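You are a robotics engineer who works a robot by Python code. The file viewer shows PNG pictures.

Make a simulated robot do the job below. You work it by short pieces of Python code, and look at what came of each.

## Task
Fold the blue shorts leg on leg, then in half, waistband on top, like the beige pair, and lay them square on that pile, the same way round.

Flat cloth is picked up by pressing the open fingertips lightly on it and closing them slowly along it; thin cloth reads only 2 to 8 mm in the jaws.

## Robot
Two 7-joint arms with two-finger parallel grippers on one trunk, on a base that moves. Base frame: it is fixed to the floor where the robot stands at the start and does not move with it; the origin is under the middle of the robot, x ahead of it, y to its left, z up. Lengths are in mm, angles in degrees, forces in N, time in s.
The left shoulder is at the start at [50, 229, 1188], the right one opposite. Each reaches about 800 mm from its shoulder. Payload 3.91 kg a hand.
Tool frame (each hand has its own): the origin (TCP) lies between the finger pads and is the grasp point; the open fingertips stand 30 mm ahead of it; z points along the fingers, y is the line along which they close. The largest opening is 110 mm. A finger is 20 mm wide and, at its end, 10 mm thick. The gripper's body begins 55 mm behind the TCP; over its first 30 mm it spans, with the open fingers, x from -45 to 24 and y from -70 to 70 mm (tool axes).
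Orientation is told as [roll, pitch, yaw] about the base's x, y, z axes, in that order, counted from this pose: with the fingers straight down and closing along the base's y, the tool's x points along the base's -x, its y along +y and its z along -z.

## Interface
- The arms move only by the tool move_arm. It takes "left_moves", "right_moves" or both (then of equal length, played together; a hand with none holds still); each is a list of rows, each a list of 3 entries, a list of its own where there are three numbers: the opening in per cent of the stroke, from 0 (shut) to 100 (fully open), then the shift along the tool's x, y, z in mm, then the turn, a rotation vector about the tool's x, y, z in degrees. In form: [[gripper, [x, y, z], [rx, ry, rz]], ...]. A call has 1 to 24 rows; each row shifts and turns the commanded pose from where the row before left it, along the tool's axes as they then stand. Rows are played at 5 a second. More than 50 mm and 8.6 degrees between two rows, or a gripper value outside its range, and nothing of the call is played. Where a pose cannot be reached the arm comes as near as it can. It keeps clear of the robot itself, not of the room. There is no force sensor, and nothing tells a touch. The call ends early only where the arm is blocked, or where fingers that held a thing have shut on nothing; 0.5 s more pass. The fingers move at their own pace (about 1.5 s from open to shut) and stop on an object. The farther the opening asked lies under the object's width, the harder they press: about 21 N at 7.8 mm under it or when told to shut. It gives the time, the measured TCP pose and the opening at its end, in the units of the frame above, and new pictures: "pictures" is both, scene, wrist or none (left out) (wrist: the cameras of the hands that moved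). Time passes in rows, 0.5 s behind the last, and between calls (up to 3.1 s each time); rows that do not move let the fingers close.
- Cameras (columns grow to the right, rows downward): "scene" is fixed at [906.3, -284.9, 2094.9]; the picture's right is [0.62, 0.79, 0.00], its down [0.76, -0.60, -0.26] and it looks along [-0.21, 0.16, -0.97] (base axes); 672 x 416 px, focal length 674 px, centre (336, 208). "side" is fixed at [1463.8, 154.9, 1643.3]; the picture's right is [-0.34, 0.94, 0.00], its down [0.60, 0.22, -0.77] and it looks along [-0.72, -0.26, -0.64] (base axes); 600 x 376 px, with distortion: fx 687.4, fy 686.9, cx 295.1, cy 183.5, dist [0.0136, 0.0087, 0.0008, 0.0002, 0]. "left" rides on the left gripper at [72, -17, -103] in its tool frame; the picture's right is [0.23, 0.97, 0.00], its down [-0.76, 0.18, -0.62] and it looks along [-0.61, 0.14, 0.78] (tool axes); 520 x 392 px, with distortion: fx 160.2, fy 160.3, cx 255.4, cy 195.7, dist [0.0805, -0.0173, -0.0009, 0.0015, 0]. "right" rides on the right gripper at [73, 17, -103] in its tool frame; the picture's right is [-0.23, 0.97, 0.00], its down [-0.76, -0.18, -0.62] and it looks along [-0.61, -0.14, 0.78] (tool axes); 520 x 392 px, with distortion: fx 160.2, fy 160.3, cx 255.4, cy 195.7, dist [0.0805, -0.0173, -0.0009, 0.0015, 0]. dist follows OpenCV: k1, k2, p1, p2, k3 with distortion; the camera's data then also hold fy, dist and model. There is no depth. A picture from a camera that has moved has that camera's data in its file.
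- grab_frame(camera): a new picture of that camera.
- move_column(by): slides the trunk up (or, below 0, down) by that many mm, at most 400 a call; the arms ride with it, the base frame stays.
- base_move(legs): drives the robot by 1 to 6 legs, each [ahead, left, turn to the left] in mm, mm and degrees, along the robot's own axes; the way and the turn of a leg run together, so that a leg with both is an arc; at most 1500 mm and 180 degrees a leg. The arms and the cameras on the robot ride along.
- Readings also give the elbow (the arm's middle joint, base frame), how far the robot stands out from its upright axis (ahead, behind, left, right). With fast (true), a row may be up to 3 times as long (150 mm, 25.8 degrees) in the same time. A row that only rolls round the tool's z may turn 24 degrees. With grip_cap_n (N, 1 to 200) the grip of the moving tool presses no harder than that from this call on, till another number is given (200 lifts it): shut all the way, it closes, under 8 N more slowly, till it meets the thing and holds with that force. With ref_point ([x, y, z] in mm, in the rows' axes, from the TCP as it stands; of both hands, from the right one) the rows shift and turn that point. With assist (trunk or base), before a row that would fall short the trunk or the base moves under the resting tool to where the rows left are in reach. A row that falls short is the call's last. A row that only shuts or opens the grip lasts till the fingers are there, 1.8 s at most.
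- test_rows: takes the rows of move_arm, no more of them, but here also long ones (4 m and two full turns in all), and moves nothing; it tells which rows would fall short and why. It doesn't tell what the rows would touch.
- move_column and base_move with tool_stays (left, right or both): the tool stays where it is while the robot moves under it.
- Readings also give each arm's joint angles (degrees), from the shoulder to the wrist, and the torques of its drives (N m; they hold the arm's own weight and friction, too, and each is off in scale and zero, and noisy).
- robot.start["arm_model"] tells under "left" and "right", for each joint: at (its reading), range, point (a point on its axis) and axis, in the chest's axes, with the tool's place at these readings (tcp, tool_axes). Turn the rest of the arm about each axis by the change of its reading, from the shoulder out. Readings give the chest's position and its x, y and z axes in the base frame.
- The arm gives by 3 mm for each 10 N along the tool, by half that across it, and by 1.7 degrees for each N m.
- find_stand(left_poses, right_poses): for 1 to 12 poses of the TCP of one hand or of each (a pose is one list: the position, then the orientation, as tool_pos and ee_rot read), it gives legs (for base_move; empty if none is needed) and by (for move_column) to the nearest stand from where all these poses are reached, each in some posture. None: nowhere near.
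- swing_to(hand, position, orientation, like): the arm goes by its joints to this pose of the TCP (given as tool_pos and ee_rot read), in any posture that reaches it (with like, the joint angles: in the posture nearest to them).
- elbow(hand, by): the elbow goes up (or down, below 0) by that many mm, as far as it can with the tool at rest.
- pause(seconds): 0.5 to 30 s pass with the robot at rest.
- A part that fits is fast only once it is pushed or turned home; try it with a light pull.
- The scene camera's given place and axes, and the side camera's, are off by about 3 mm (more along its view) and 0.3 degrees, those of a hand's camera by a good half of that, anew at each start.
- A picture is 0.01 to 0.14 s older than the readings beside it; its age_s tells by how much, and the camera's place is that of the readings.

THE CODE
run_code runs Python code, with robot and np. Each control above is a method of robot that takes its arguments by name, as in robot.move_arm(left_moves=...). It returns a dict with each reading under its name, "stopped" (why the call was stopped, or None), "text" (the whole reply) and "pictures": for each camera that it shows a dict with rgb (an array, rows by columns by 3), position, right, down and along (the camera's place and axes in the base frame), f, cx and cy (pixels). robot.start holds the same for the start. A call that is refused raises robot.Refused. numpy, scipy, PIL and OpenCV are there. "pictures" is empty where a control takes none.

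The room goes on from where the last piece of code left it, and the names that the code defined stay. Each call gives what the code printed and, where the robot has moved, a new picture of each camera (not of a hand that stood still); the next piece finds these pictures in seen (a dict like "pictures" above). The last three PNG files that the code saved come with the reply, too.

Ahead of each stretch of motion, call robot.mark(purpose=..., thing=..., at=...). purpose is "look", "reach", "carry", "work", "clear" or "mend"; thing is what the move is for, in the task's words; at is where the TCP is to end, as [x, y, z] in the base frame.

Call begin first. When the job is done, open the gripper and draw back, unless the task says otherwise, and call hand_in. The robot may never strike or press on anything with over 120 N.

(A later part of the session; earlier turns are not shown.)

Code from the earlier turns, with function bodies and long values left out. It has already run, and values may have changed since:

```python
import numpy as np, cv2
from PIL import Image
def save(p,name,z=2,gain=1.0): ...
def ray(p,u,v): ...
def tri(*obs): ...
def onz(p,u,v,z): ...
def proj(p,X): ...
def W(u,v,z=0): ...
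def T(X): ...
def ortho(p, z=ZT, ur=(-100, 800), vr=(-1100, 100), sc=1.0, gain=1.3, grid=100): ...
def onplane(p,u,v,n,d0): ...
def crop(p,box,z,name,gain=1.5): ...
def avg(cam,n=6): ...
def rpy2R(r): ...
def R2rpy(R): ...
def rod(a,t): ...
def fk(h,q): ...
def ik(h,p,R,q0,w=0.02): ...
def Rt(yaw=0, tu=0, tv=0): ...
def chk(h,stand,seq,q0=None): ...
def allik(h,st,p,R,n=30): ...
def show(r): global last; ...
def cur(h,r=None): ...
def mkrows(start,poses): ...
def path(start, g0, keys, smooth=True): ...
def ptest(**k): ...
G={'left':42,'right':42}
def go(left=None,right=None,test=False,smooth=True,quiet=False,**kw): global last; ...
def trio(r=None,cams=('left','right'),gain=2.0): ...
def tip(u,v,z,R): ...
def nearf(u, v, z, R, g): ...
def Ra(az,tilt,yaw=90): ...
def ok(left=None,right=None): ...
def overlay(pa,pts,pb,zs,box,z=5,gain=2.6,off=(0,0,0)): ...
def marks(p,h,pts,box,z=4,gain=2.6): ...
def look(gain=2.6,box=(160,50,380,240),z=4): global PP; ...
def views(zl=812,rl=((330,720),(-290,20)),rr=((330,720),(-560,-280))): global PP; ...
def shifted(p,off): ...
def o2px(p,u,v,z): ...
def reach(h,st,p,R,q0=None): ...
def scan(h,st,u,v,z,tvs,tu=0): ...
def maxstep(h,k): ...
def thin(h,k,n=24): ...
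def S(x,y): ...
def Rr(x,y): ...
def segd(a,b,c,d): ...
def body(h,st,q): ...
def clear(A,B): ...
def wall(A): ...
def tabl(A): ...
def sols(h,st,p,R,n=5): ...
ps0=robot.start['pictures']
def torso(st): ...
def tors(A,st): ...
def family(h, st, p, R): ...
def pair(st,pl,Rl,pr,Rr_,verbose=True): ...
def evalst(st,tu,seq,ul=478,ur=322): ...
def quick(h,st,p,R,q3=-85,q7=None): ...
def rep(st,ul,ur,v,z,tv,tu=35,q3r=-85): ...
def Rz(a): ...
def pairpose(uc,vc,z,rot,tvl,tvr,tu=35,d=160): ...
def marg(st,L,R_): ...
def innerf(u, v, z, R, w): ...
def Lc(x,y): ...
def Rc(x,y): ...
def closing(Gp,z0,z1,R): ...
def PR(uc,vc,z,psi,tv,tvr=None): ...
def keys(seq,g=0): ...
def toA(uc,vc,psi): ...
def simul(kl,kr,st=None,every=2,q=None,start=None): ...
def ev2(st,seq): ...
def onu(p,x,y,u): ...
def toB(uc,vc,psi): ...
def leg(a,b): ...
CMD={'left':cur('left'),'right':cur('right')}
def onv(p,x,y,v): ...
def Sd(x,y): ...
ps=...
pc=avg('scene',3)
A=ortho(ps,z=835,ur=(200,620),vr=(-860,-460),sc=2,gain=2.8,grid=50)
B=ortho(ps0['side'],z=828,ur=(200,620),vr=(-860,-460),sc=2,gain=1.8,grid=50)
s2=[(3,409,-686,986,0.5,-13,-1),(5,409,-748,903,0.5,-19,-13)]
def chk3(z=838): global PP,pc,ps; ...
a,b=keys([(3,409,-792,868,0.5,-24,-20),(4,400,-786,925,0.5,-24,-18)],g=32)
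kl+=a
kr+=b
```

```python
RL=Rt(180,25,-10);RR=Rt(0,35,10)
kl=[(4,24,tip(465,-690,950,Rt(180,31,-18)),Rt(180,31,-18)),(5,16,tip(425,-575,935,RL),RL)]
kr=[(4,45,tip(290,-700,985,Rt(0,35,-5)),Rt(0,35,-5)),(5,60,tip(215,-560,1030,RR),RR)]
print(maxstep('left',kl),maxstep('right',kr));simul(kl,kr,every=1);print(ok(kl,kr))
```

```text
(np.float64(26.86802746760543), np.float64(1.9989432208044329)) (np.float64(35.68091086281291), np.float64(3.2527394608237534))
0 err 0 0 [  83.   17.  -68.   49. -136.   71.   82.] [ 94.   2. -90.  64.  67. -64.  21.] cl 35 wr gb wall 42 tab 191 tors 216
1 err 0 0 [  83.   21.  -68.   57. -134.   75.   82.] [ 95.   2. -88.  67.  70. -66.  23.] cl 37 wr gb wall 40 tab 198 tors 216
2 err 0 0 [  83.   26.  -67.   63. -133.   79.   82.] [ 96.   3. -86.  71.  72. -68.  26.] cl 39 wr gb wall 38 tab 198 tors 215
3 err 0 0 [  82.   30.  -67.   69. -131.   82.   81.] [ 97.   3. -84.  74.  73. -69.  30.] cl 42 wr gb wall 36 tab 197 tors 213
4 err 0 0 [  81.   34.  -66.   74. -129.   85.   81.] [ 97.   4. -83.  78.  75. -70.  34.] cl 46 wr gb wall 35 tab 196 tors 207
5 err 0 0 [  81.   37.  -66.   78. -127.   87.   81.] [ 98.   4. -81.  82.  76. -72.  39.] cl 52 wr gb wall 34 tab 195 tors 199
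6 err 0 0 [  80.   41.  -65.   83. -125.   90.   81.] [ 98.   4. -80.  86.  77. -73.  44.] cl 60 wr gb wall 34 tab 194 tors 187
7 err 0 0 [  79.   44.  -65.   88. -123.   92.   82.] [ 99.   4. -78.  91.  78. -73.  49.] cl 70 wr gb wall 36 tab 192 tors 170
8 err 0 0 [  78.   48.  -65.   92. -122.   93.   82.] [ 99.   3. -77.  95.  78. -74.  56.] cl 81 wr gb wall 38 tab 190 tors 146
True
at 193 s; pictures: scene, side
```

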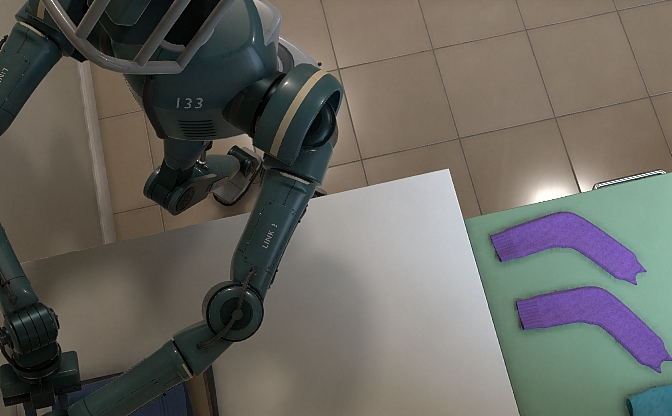

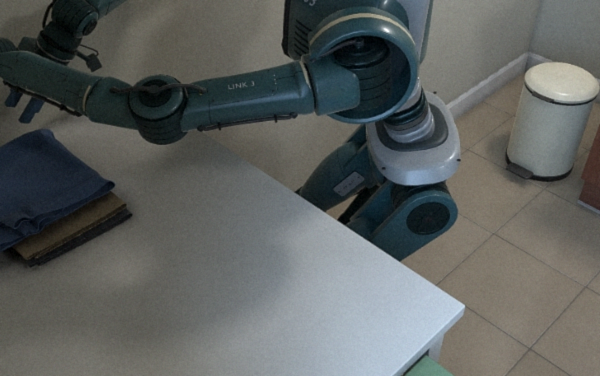

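```python
RR=Rt(0,35,0)
kr=[(4,45,tip(305,-695,980,Rt(0,35,-10)),Rt(0,35,-10)),(5,60,tip(225,-540,1030,RR),RR)]
simul(kl,kr,every=2)
if ok(kl,kr):
    robot.mark(purpose='clear',thing='folded blue shorts',at=list(map(float,W(*kr[-1][2]))))
    go(left=kl,right=kr)
    chk3();crop(ps,(0,110,160,290),8,'b.png',3.0)
```

```text
0 err 0 0 [  83.   17.  -68.   49. -136.   71.   82.] [ 94.   0. -91.  63.  66. -63.  21.] cl 32 wr wr wall 46 tab 191 tors 212
2 err 0 0 [  83.   26.  -67.   63. -133.   79.   82.] [ 96.  -0. -88.  68.  69. -68.  26.] cl 33 wr gb wall 51 tab 198 tors 207
4 err 0 0 [  81.   34.  -66.   74. -129.   85.   81.] [ 98.  -2. -85.  73.  71. -71.  33.] cl 32 fo gb wall 58 tab 196 tors 195
6 err 0 0 [  80.   41.  -65.   83. -125.   90.   81.] [100.  -3. -82.  82.  73. -75.  44.] cl 41 fo gb wall 63 tab 194 tors 172
8 err 0 0 [  78.   48.  -65.   92. -122.   93.   82.] [103.  -5. -79.  91.  74. -79.  56.] cl 67 fo gb wall 74 tab 190 tors 130
t 195.1 stopped None
left T [ 411.5 -570.1  962.4] rpyT [  11.    24.6 -175.6] w 17.6 q [  77.   48.  -64.   92. -122.   94.   82.] elb [ 281. -255. 1049.] tq [14.52, 0.96, 7.02, 1.53, -0.37, -0.08, -0.09]
right T [ 207.3 -540.6 1054.8] rpyT [ -0.1 -35.1  -0. ] w 65.6 q [102.  -5. -79.  91.  73. -80.  56.] elb [ -84. -773. 1156.] tq [10.18, 1.14, 6.04, -1.59, -0.53, 0.43, -0.06]
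base [-217.  -401.5] hd -42.5 chest [-217.9 -402.  1089.2] [610.0, 300.0, 520.0, 300.0]
left off cmd [-0.8  0.2  0.6]
right off cmd [-0.5 -0.6  0.2]
at 195 s; pictures: scene, right, left, side, c.png, a.png, b.png
```

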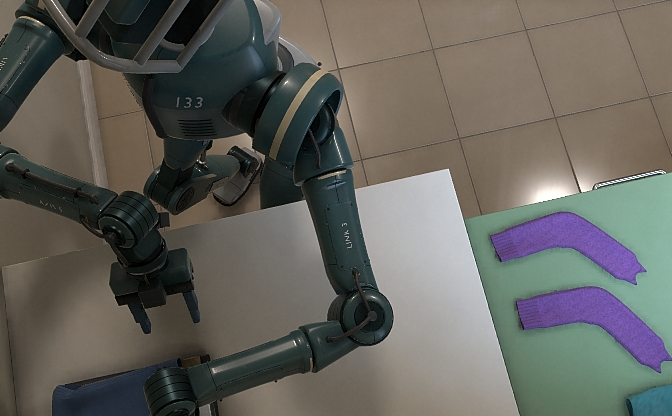

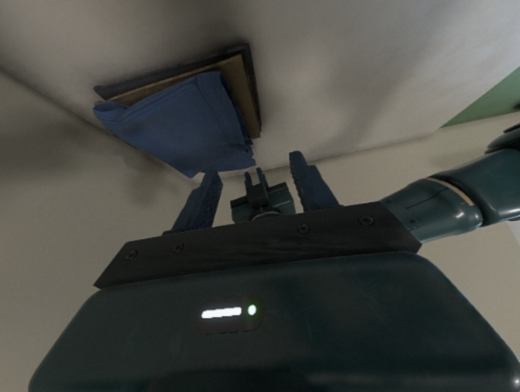

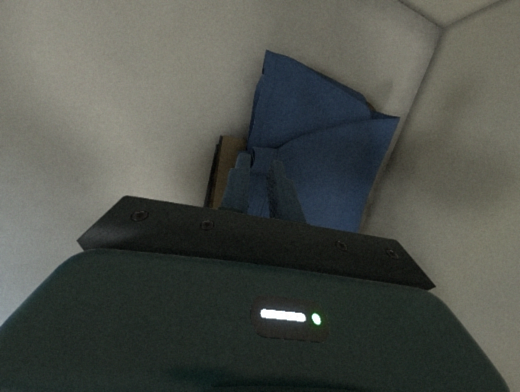

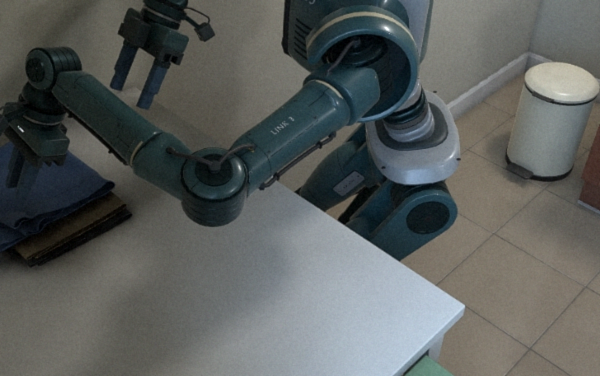

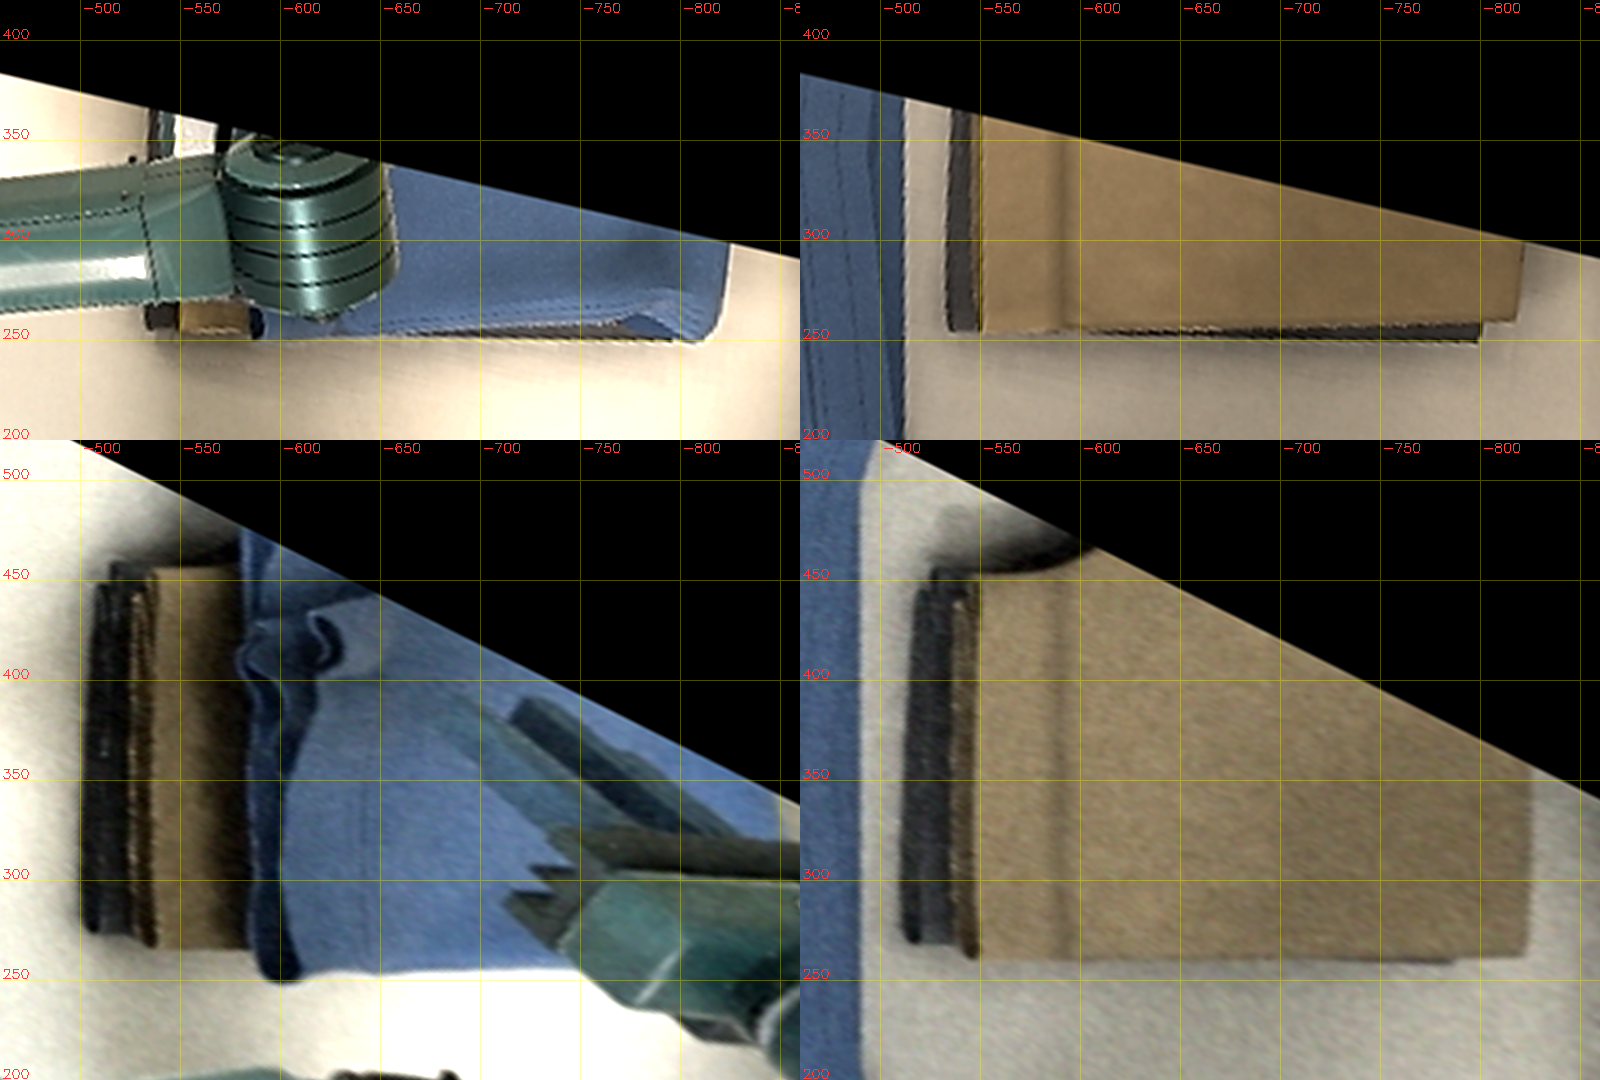

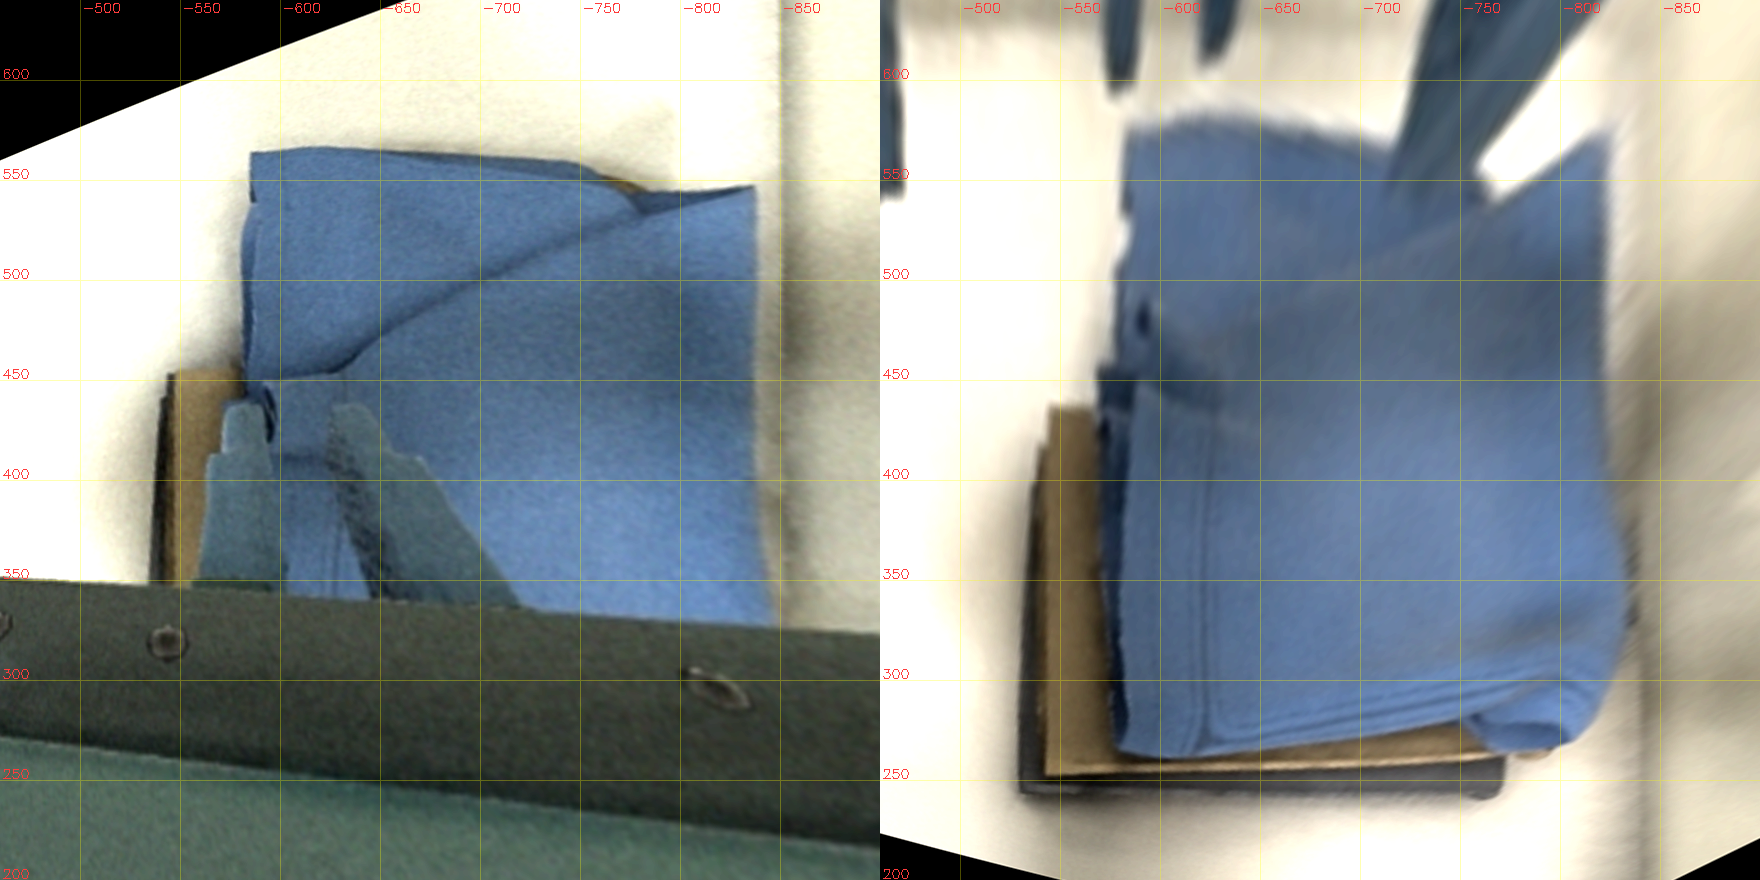

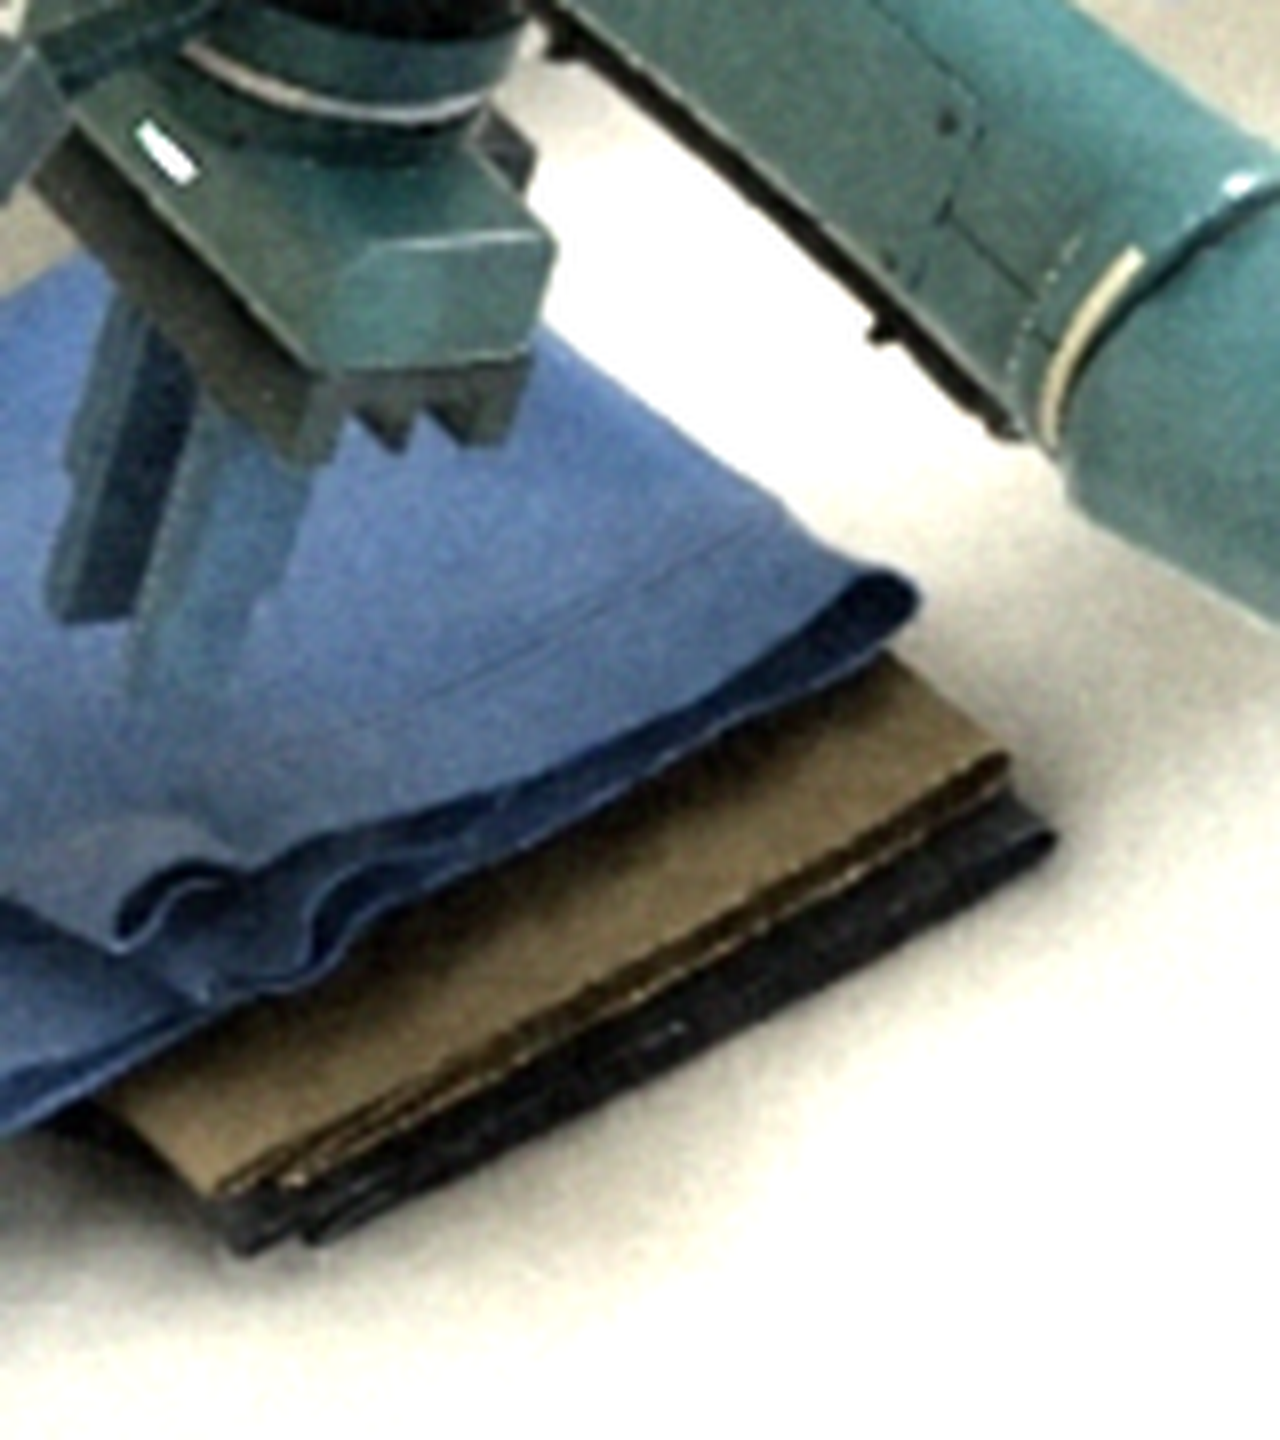

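```python
RL=Rt(180,12,-2)
kl=[(3,14,tip(424,-603,890,RL),RL),(3,14,tip(427,-603,849,RL),RL),(3,14,tip(427,-603,849,RL),RL)]
kr0=[(9,G['right'],*CMD['right'])];simul(kl,kr0,every=3)
if ok(kl,None):
    robot.mark(purpose='work',thing='blue shorts: smooth the waist corner',at=list(map(float,W(*kl[-1][2]))))
    go(left=kl)
    RL2=Rt(180,20,-10)
    k2=[(3,30,tip(424,-596,905,RL),RL),(6,70,tip(400,-440,1010,RL2),RL2)]
    simul(k2,[(9,G['right'],*CMD['right'])],every=3)
    if ok(k2,None):
        robot.mark(purpose='clear',thing='blue shorts',at=list(map(float,W(*k2[-1][2]))))
        go(left=k2)
    chk3();crop(ps,(0,110,160,290),8,'b.png',3.0)
```

```text
0 err 0 0 [  78.   43.  -65.   85. -120.   95.   79.] [102.  -5. -79.  91.  73. -80.  56.] cl 74 fo gb wall 74 tab 188 tors 130
3 err 0 0 [  77.   36.  -67.   70. -117.   95.   72.] [102.  -5. -79.  91.  73. -80.  56.] cl 76 fo fi wall 74 tab 159 tors 130
6 err 0 0 [  75.   36.  -67.   70. -117.   93.   72.] [102.  -5. -79.  91.  73. -80.  56.] cl 73 fo fi wall 74 tab 135 tors 130
8 err 0 0 [  75.   36.  -67.   70. -117.   93.   72.] [102.  -5. -79.  91.  73. -80.  56.] cl 73 fo fi wall 74 tab 135 tors 130
t 197.5 stopped None
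left T [ 420.3 -601.4  879.3] rpyT [   1.9   12.1 -179.4] w 14.6 q [  75.   36.  -67.   70. -117.   93.   72.] elb [ 273. -316. 1028.] tq [14.71, 0.61, 5.23, 2.67, -0.29, -0.17, -0.02]
right T [ 207.3 -540.4 1054.8] rpyT [ -0.1 -35.   -0. ] w 65.6 q [102.  -5. -79.  91.  73. -80.  56.] elb [ -84. -773. 1156.] tq [10.61, 1.14, 5.94, -1.36, -0.66, 0.35, -0.01]
base [-217.  -401.5] hd -42.5 chest [-218.2 -401.8 1089.2] [650.0, 300.0, 470.0, 300.0]
left off cmd [-0.5  0.5  1. ]
0 err 0 0 [  76.   36.  -67.   70. -117.   95.   72.] [102.  -5. -79.  91.  73. -80.  56.] cl 76 fo fi wall 74 tab 154 tors 130
3 err 0 0 [  80.   39.  -65.   76. -115.  100.   73.] [102.  -5. -79.  91.  73. -80.  56.] cl 82 fo gb wall 74 tab 197 tors 130
6 err 0 0 [  81.   54.  -60.   94. -110.  103.   77.] [102.  -5. -79.  91.  73. -80.  56.] cl 93 fo gb wall 74 tab 209 tors 130
8 err 0 0 [  80.   69.  -55.  107. -104.  102.   76.] [102.  -5. -79.  91.  73. -80.  56.] cl 107 wr gb wall 74 tab 220 tors 130
t 200.0 stopped None
left T [ 389.3 -435.5 1037.9] rpyT [  10.5   19.8 -176.4] w 76.7 q [  80.   69.  -54.  107. -104.  103.   76.] elb [ 259. -144. 1078.] tq [9.91, 1.17, 6.04, 0.58, -0.42, -0.25, -0.12]
right T [ 207.3 -540.5 1054.8] rpyT [ -0.1 -35.   -0. ] w 65.6 q [102.  -5. -79.  91.  73. -80.  56.] elb [ -84. -773. 1156.] tq [10.92, 0.57, 5.93, -1.52, -0.68, 0.33, -0.02]
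base [-217.  -401.5] hd -42.5 chest [-218.1 -401.7 1089.2] [520.0, 300.0, 580.0, 300.0]
left off cmd [-0.5 -0.4  0.1]
at 200 s; pictures: scene, left, side, c.png, a.png, b.png
```

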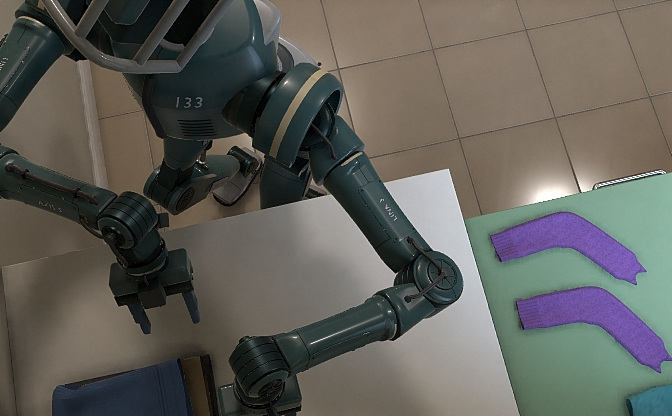

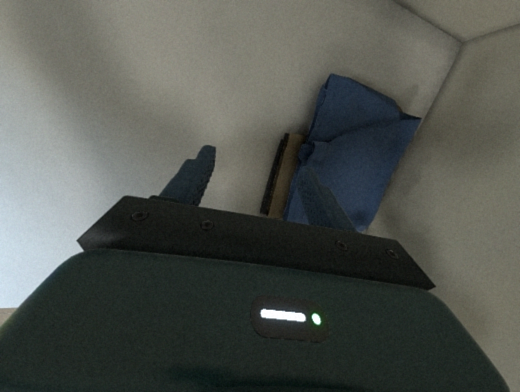

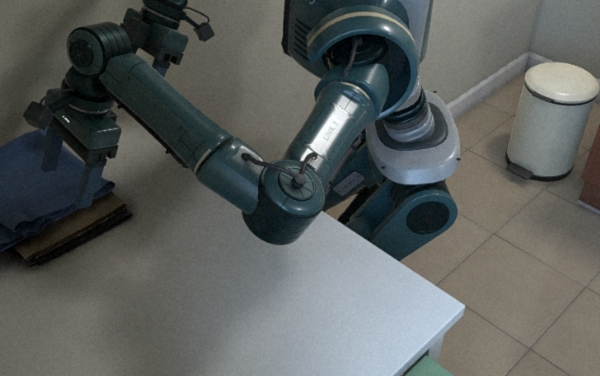

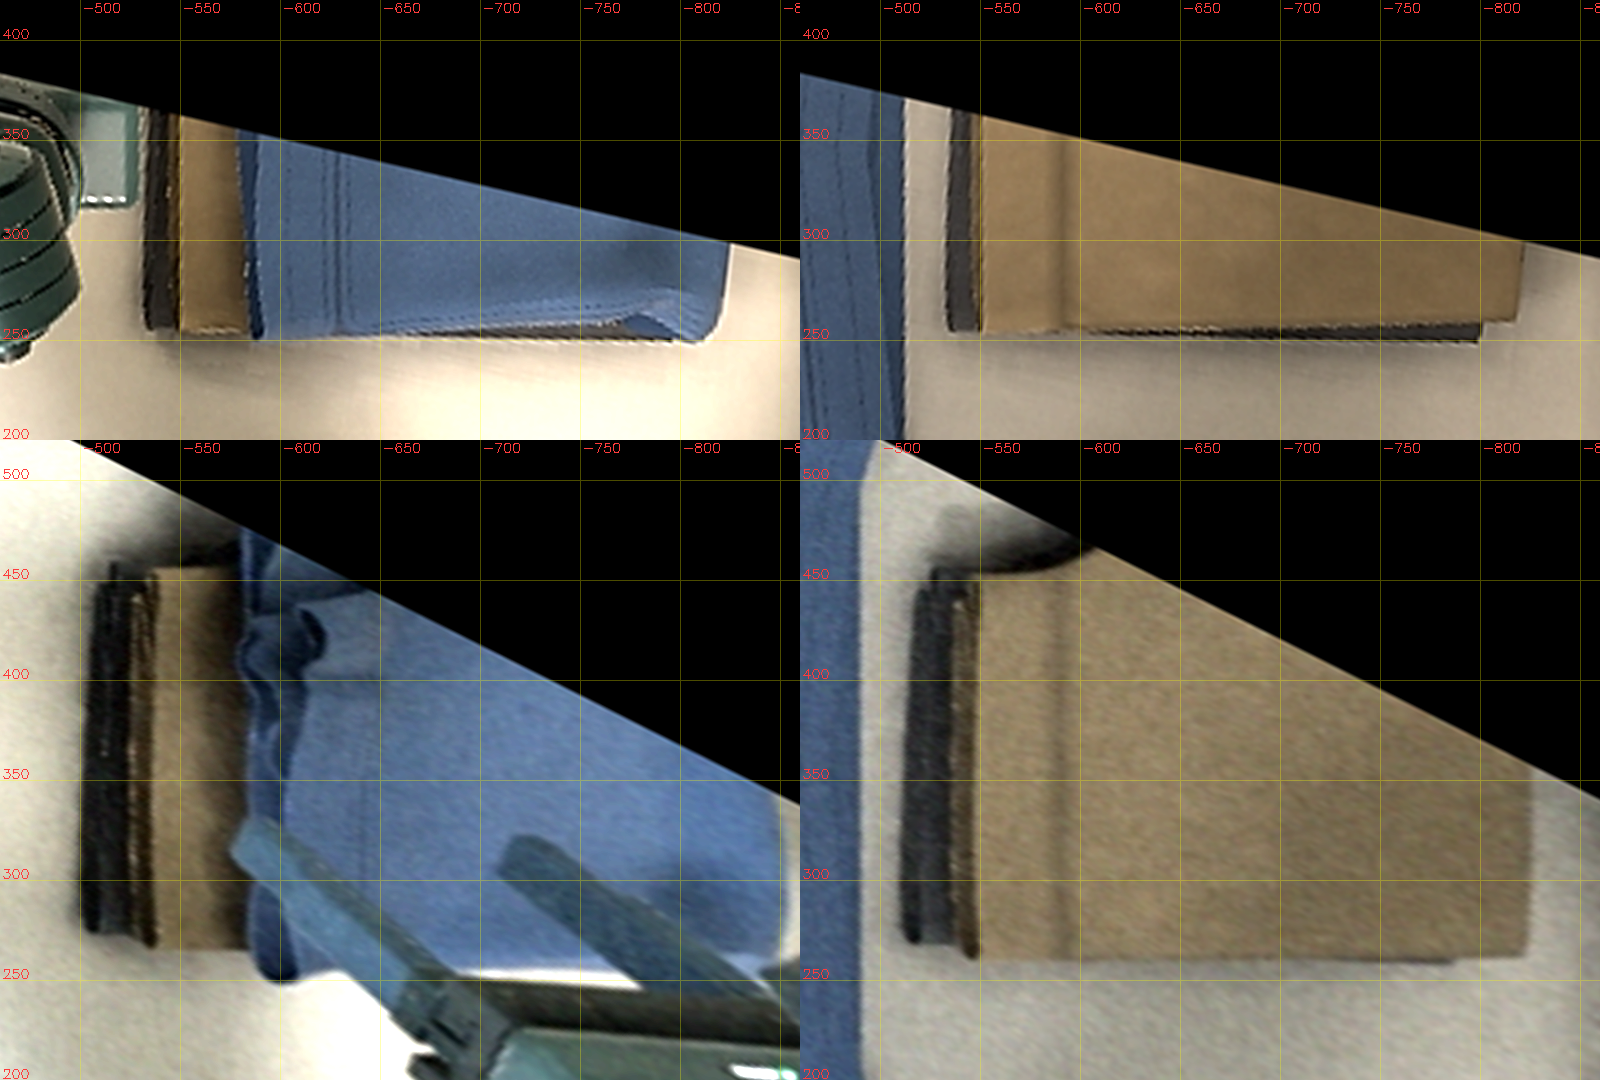

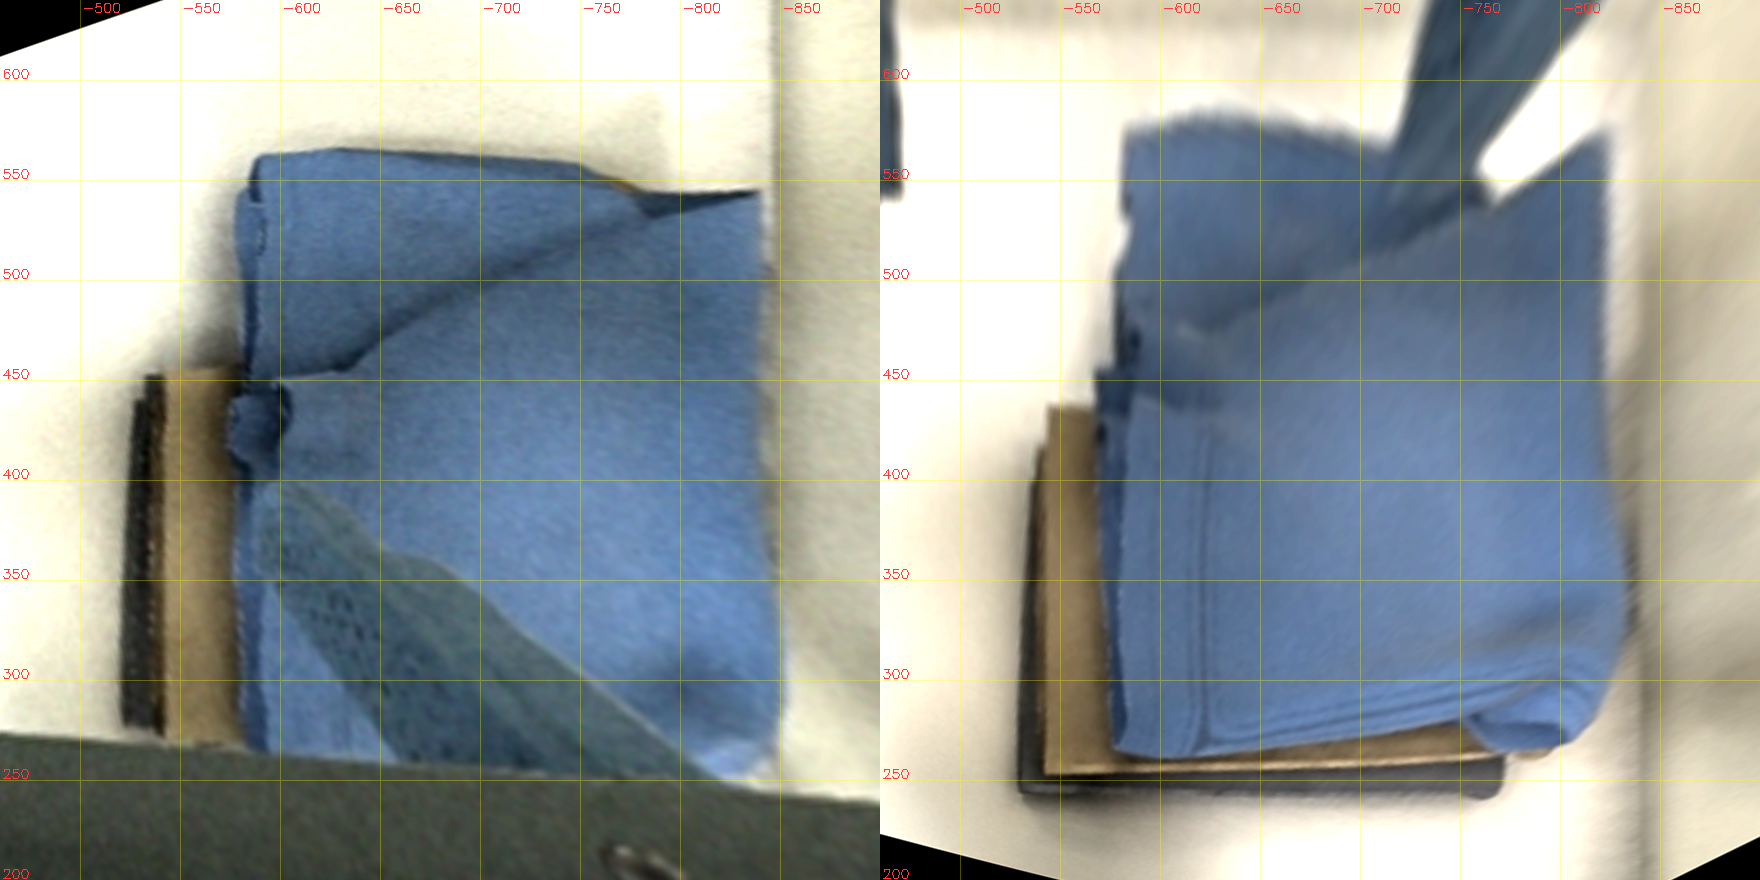

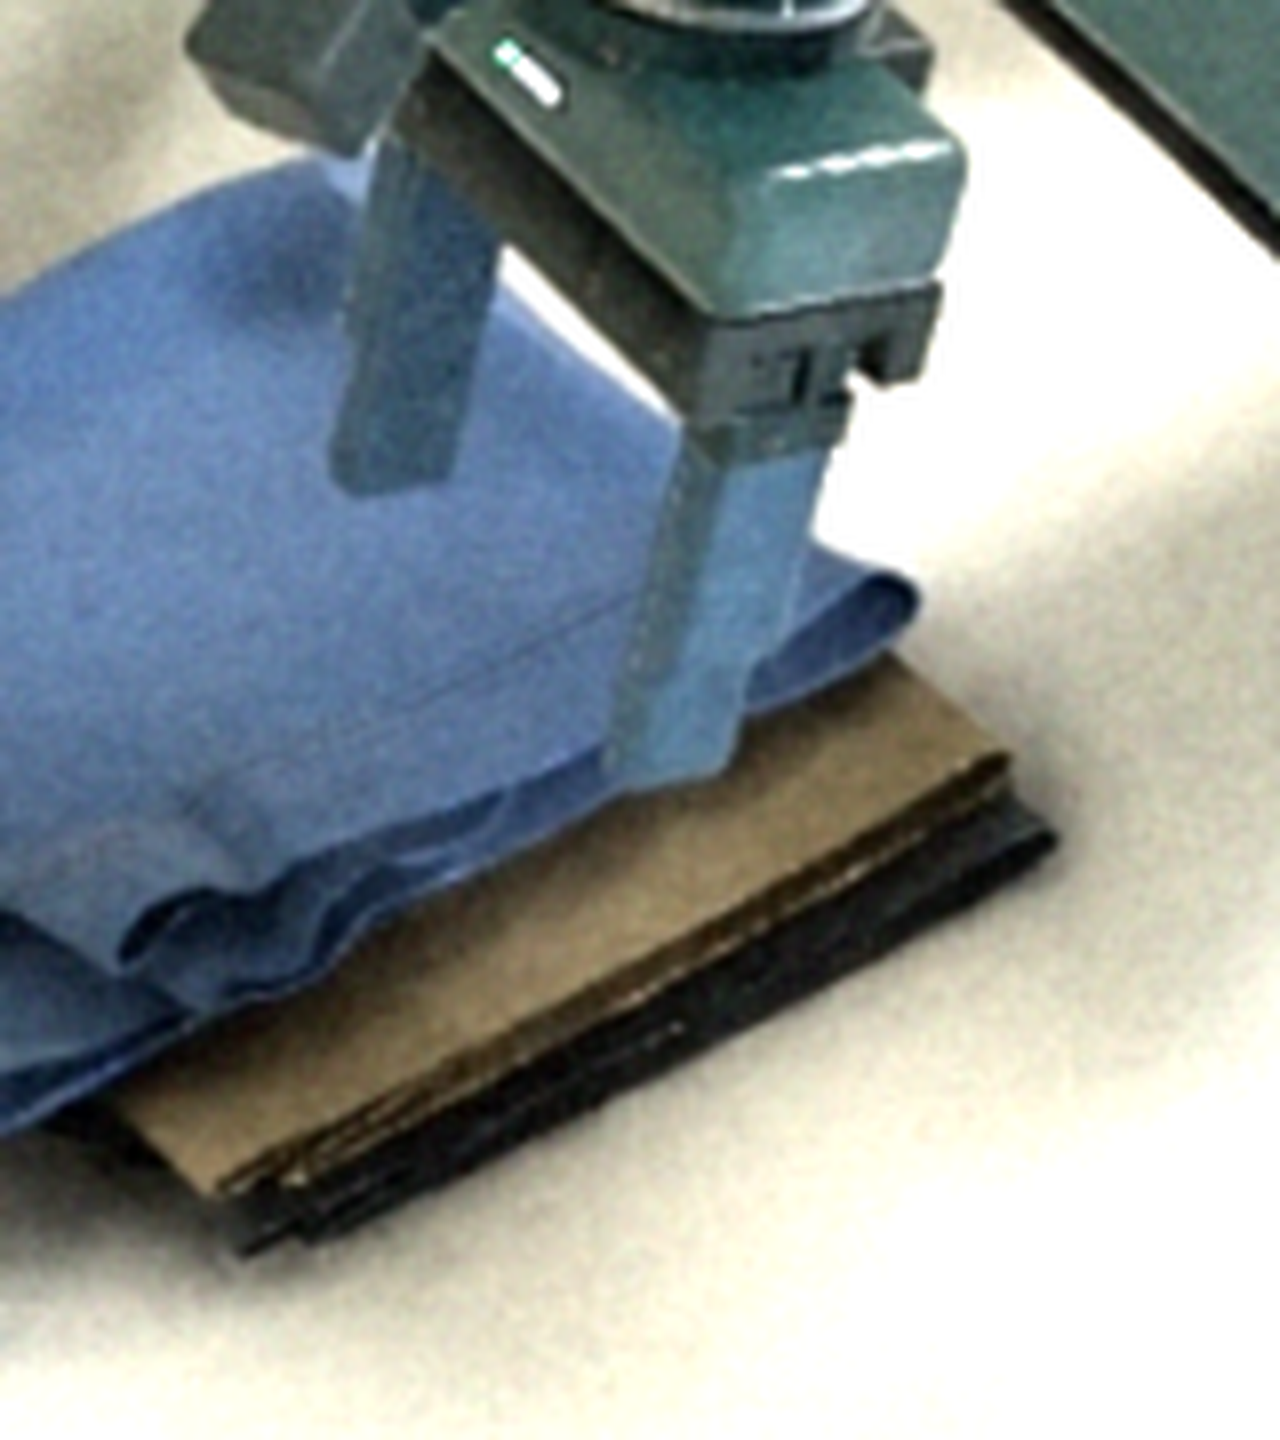

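```python
pl=avg('left',8);crop(pl,(250,55,440,240),6,'a.png',2.8)
pr=avg('right',8);crop(pr,(80,30,280,190),6,'b.png',3.0)
pc=avg('scene',4)
Image.fromarray(np.hstack([np.clip(p['rgb'][180:,440:]*g,0,255).astype(np.uint8) for p,g in((ps0['scene'],1.3),(pc,1.5))])).resize((1392,708),Image.LANCZOS).save('c.png')
```

```text
at 200 s; pictures: a.png, b.png, c.png
```

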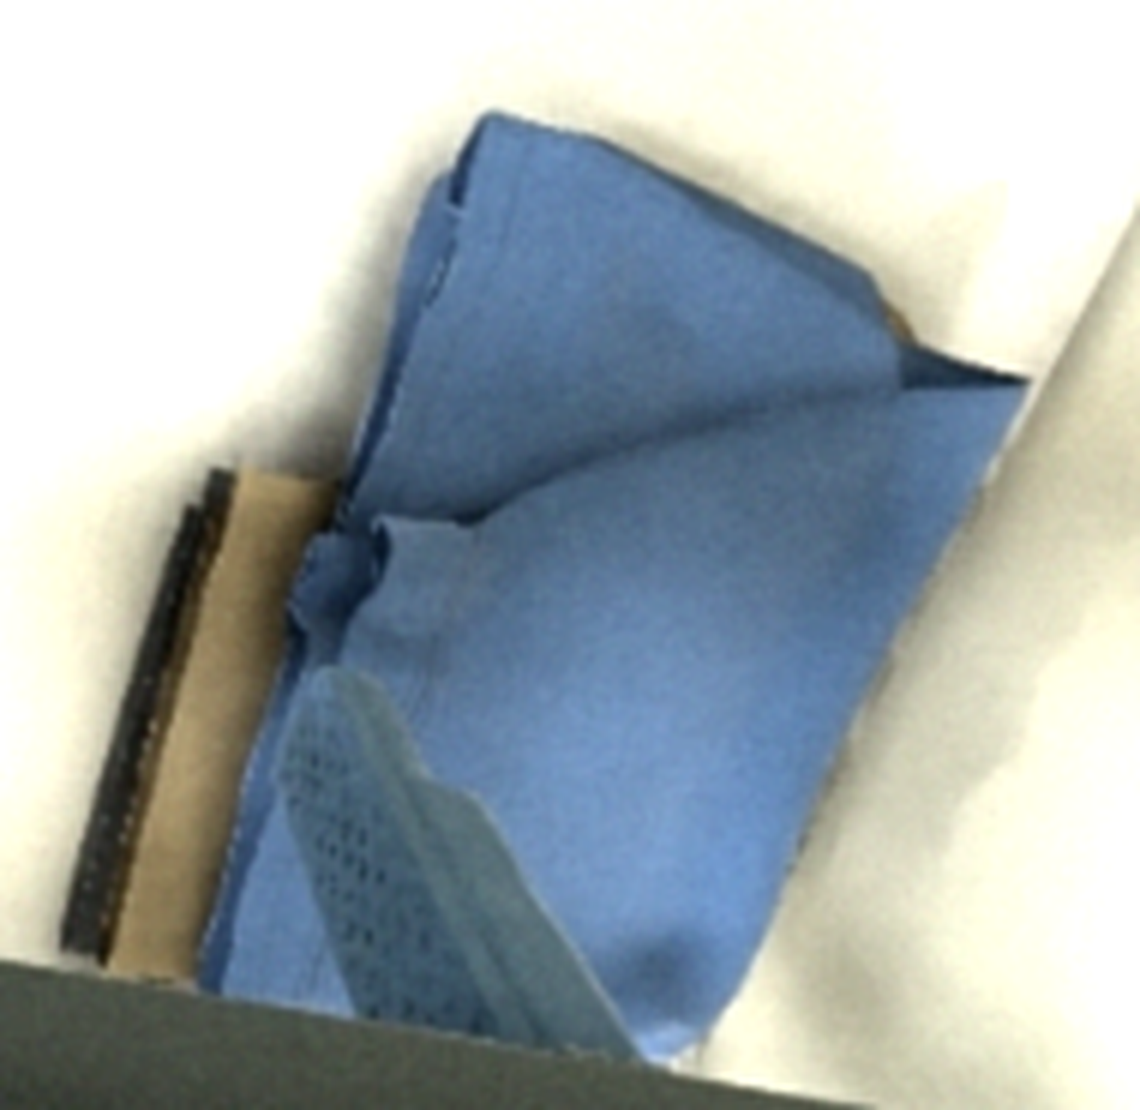

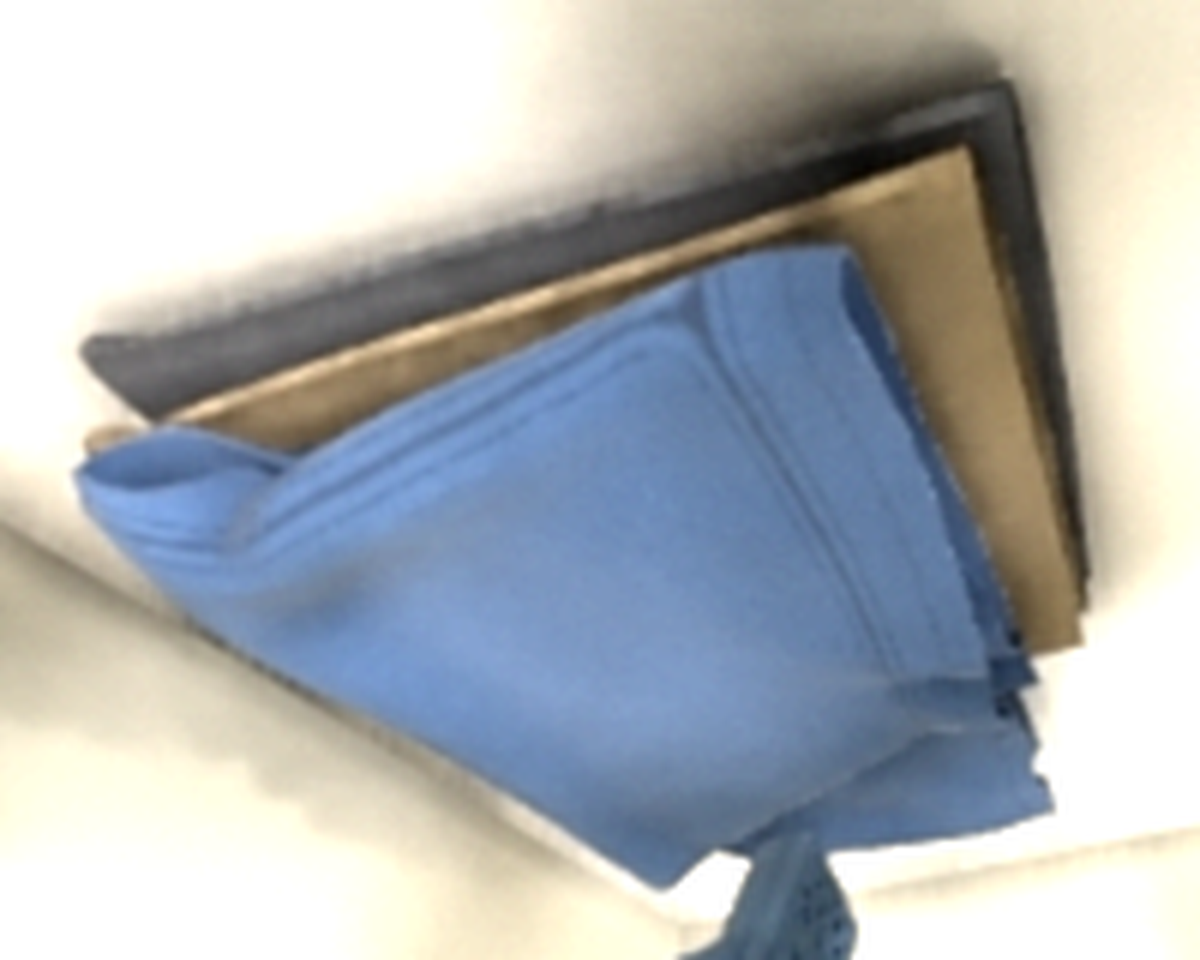

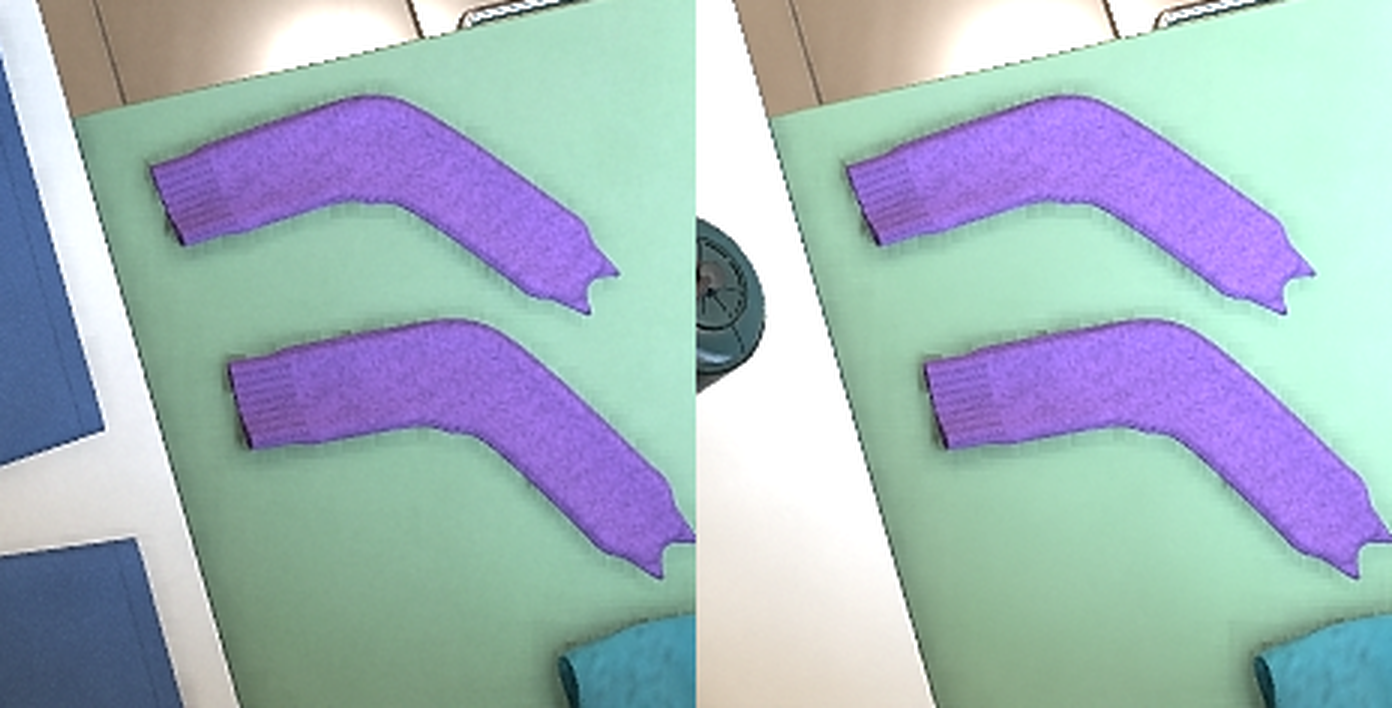

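Request:
hand_in()

```text
Handed in.
```

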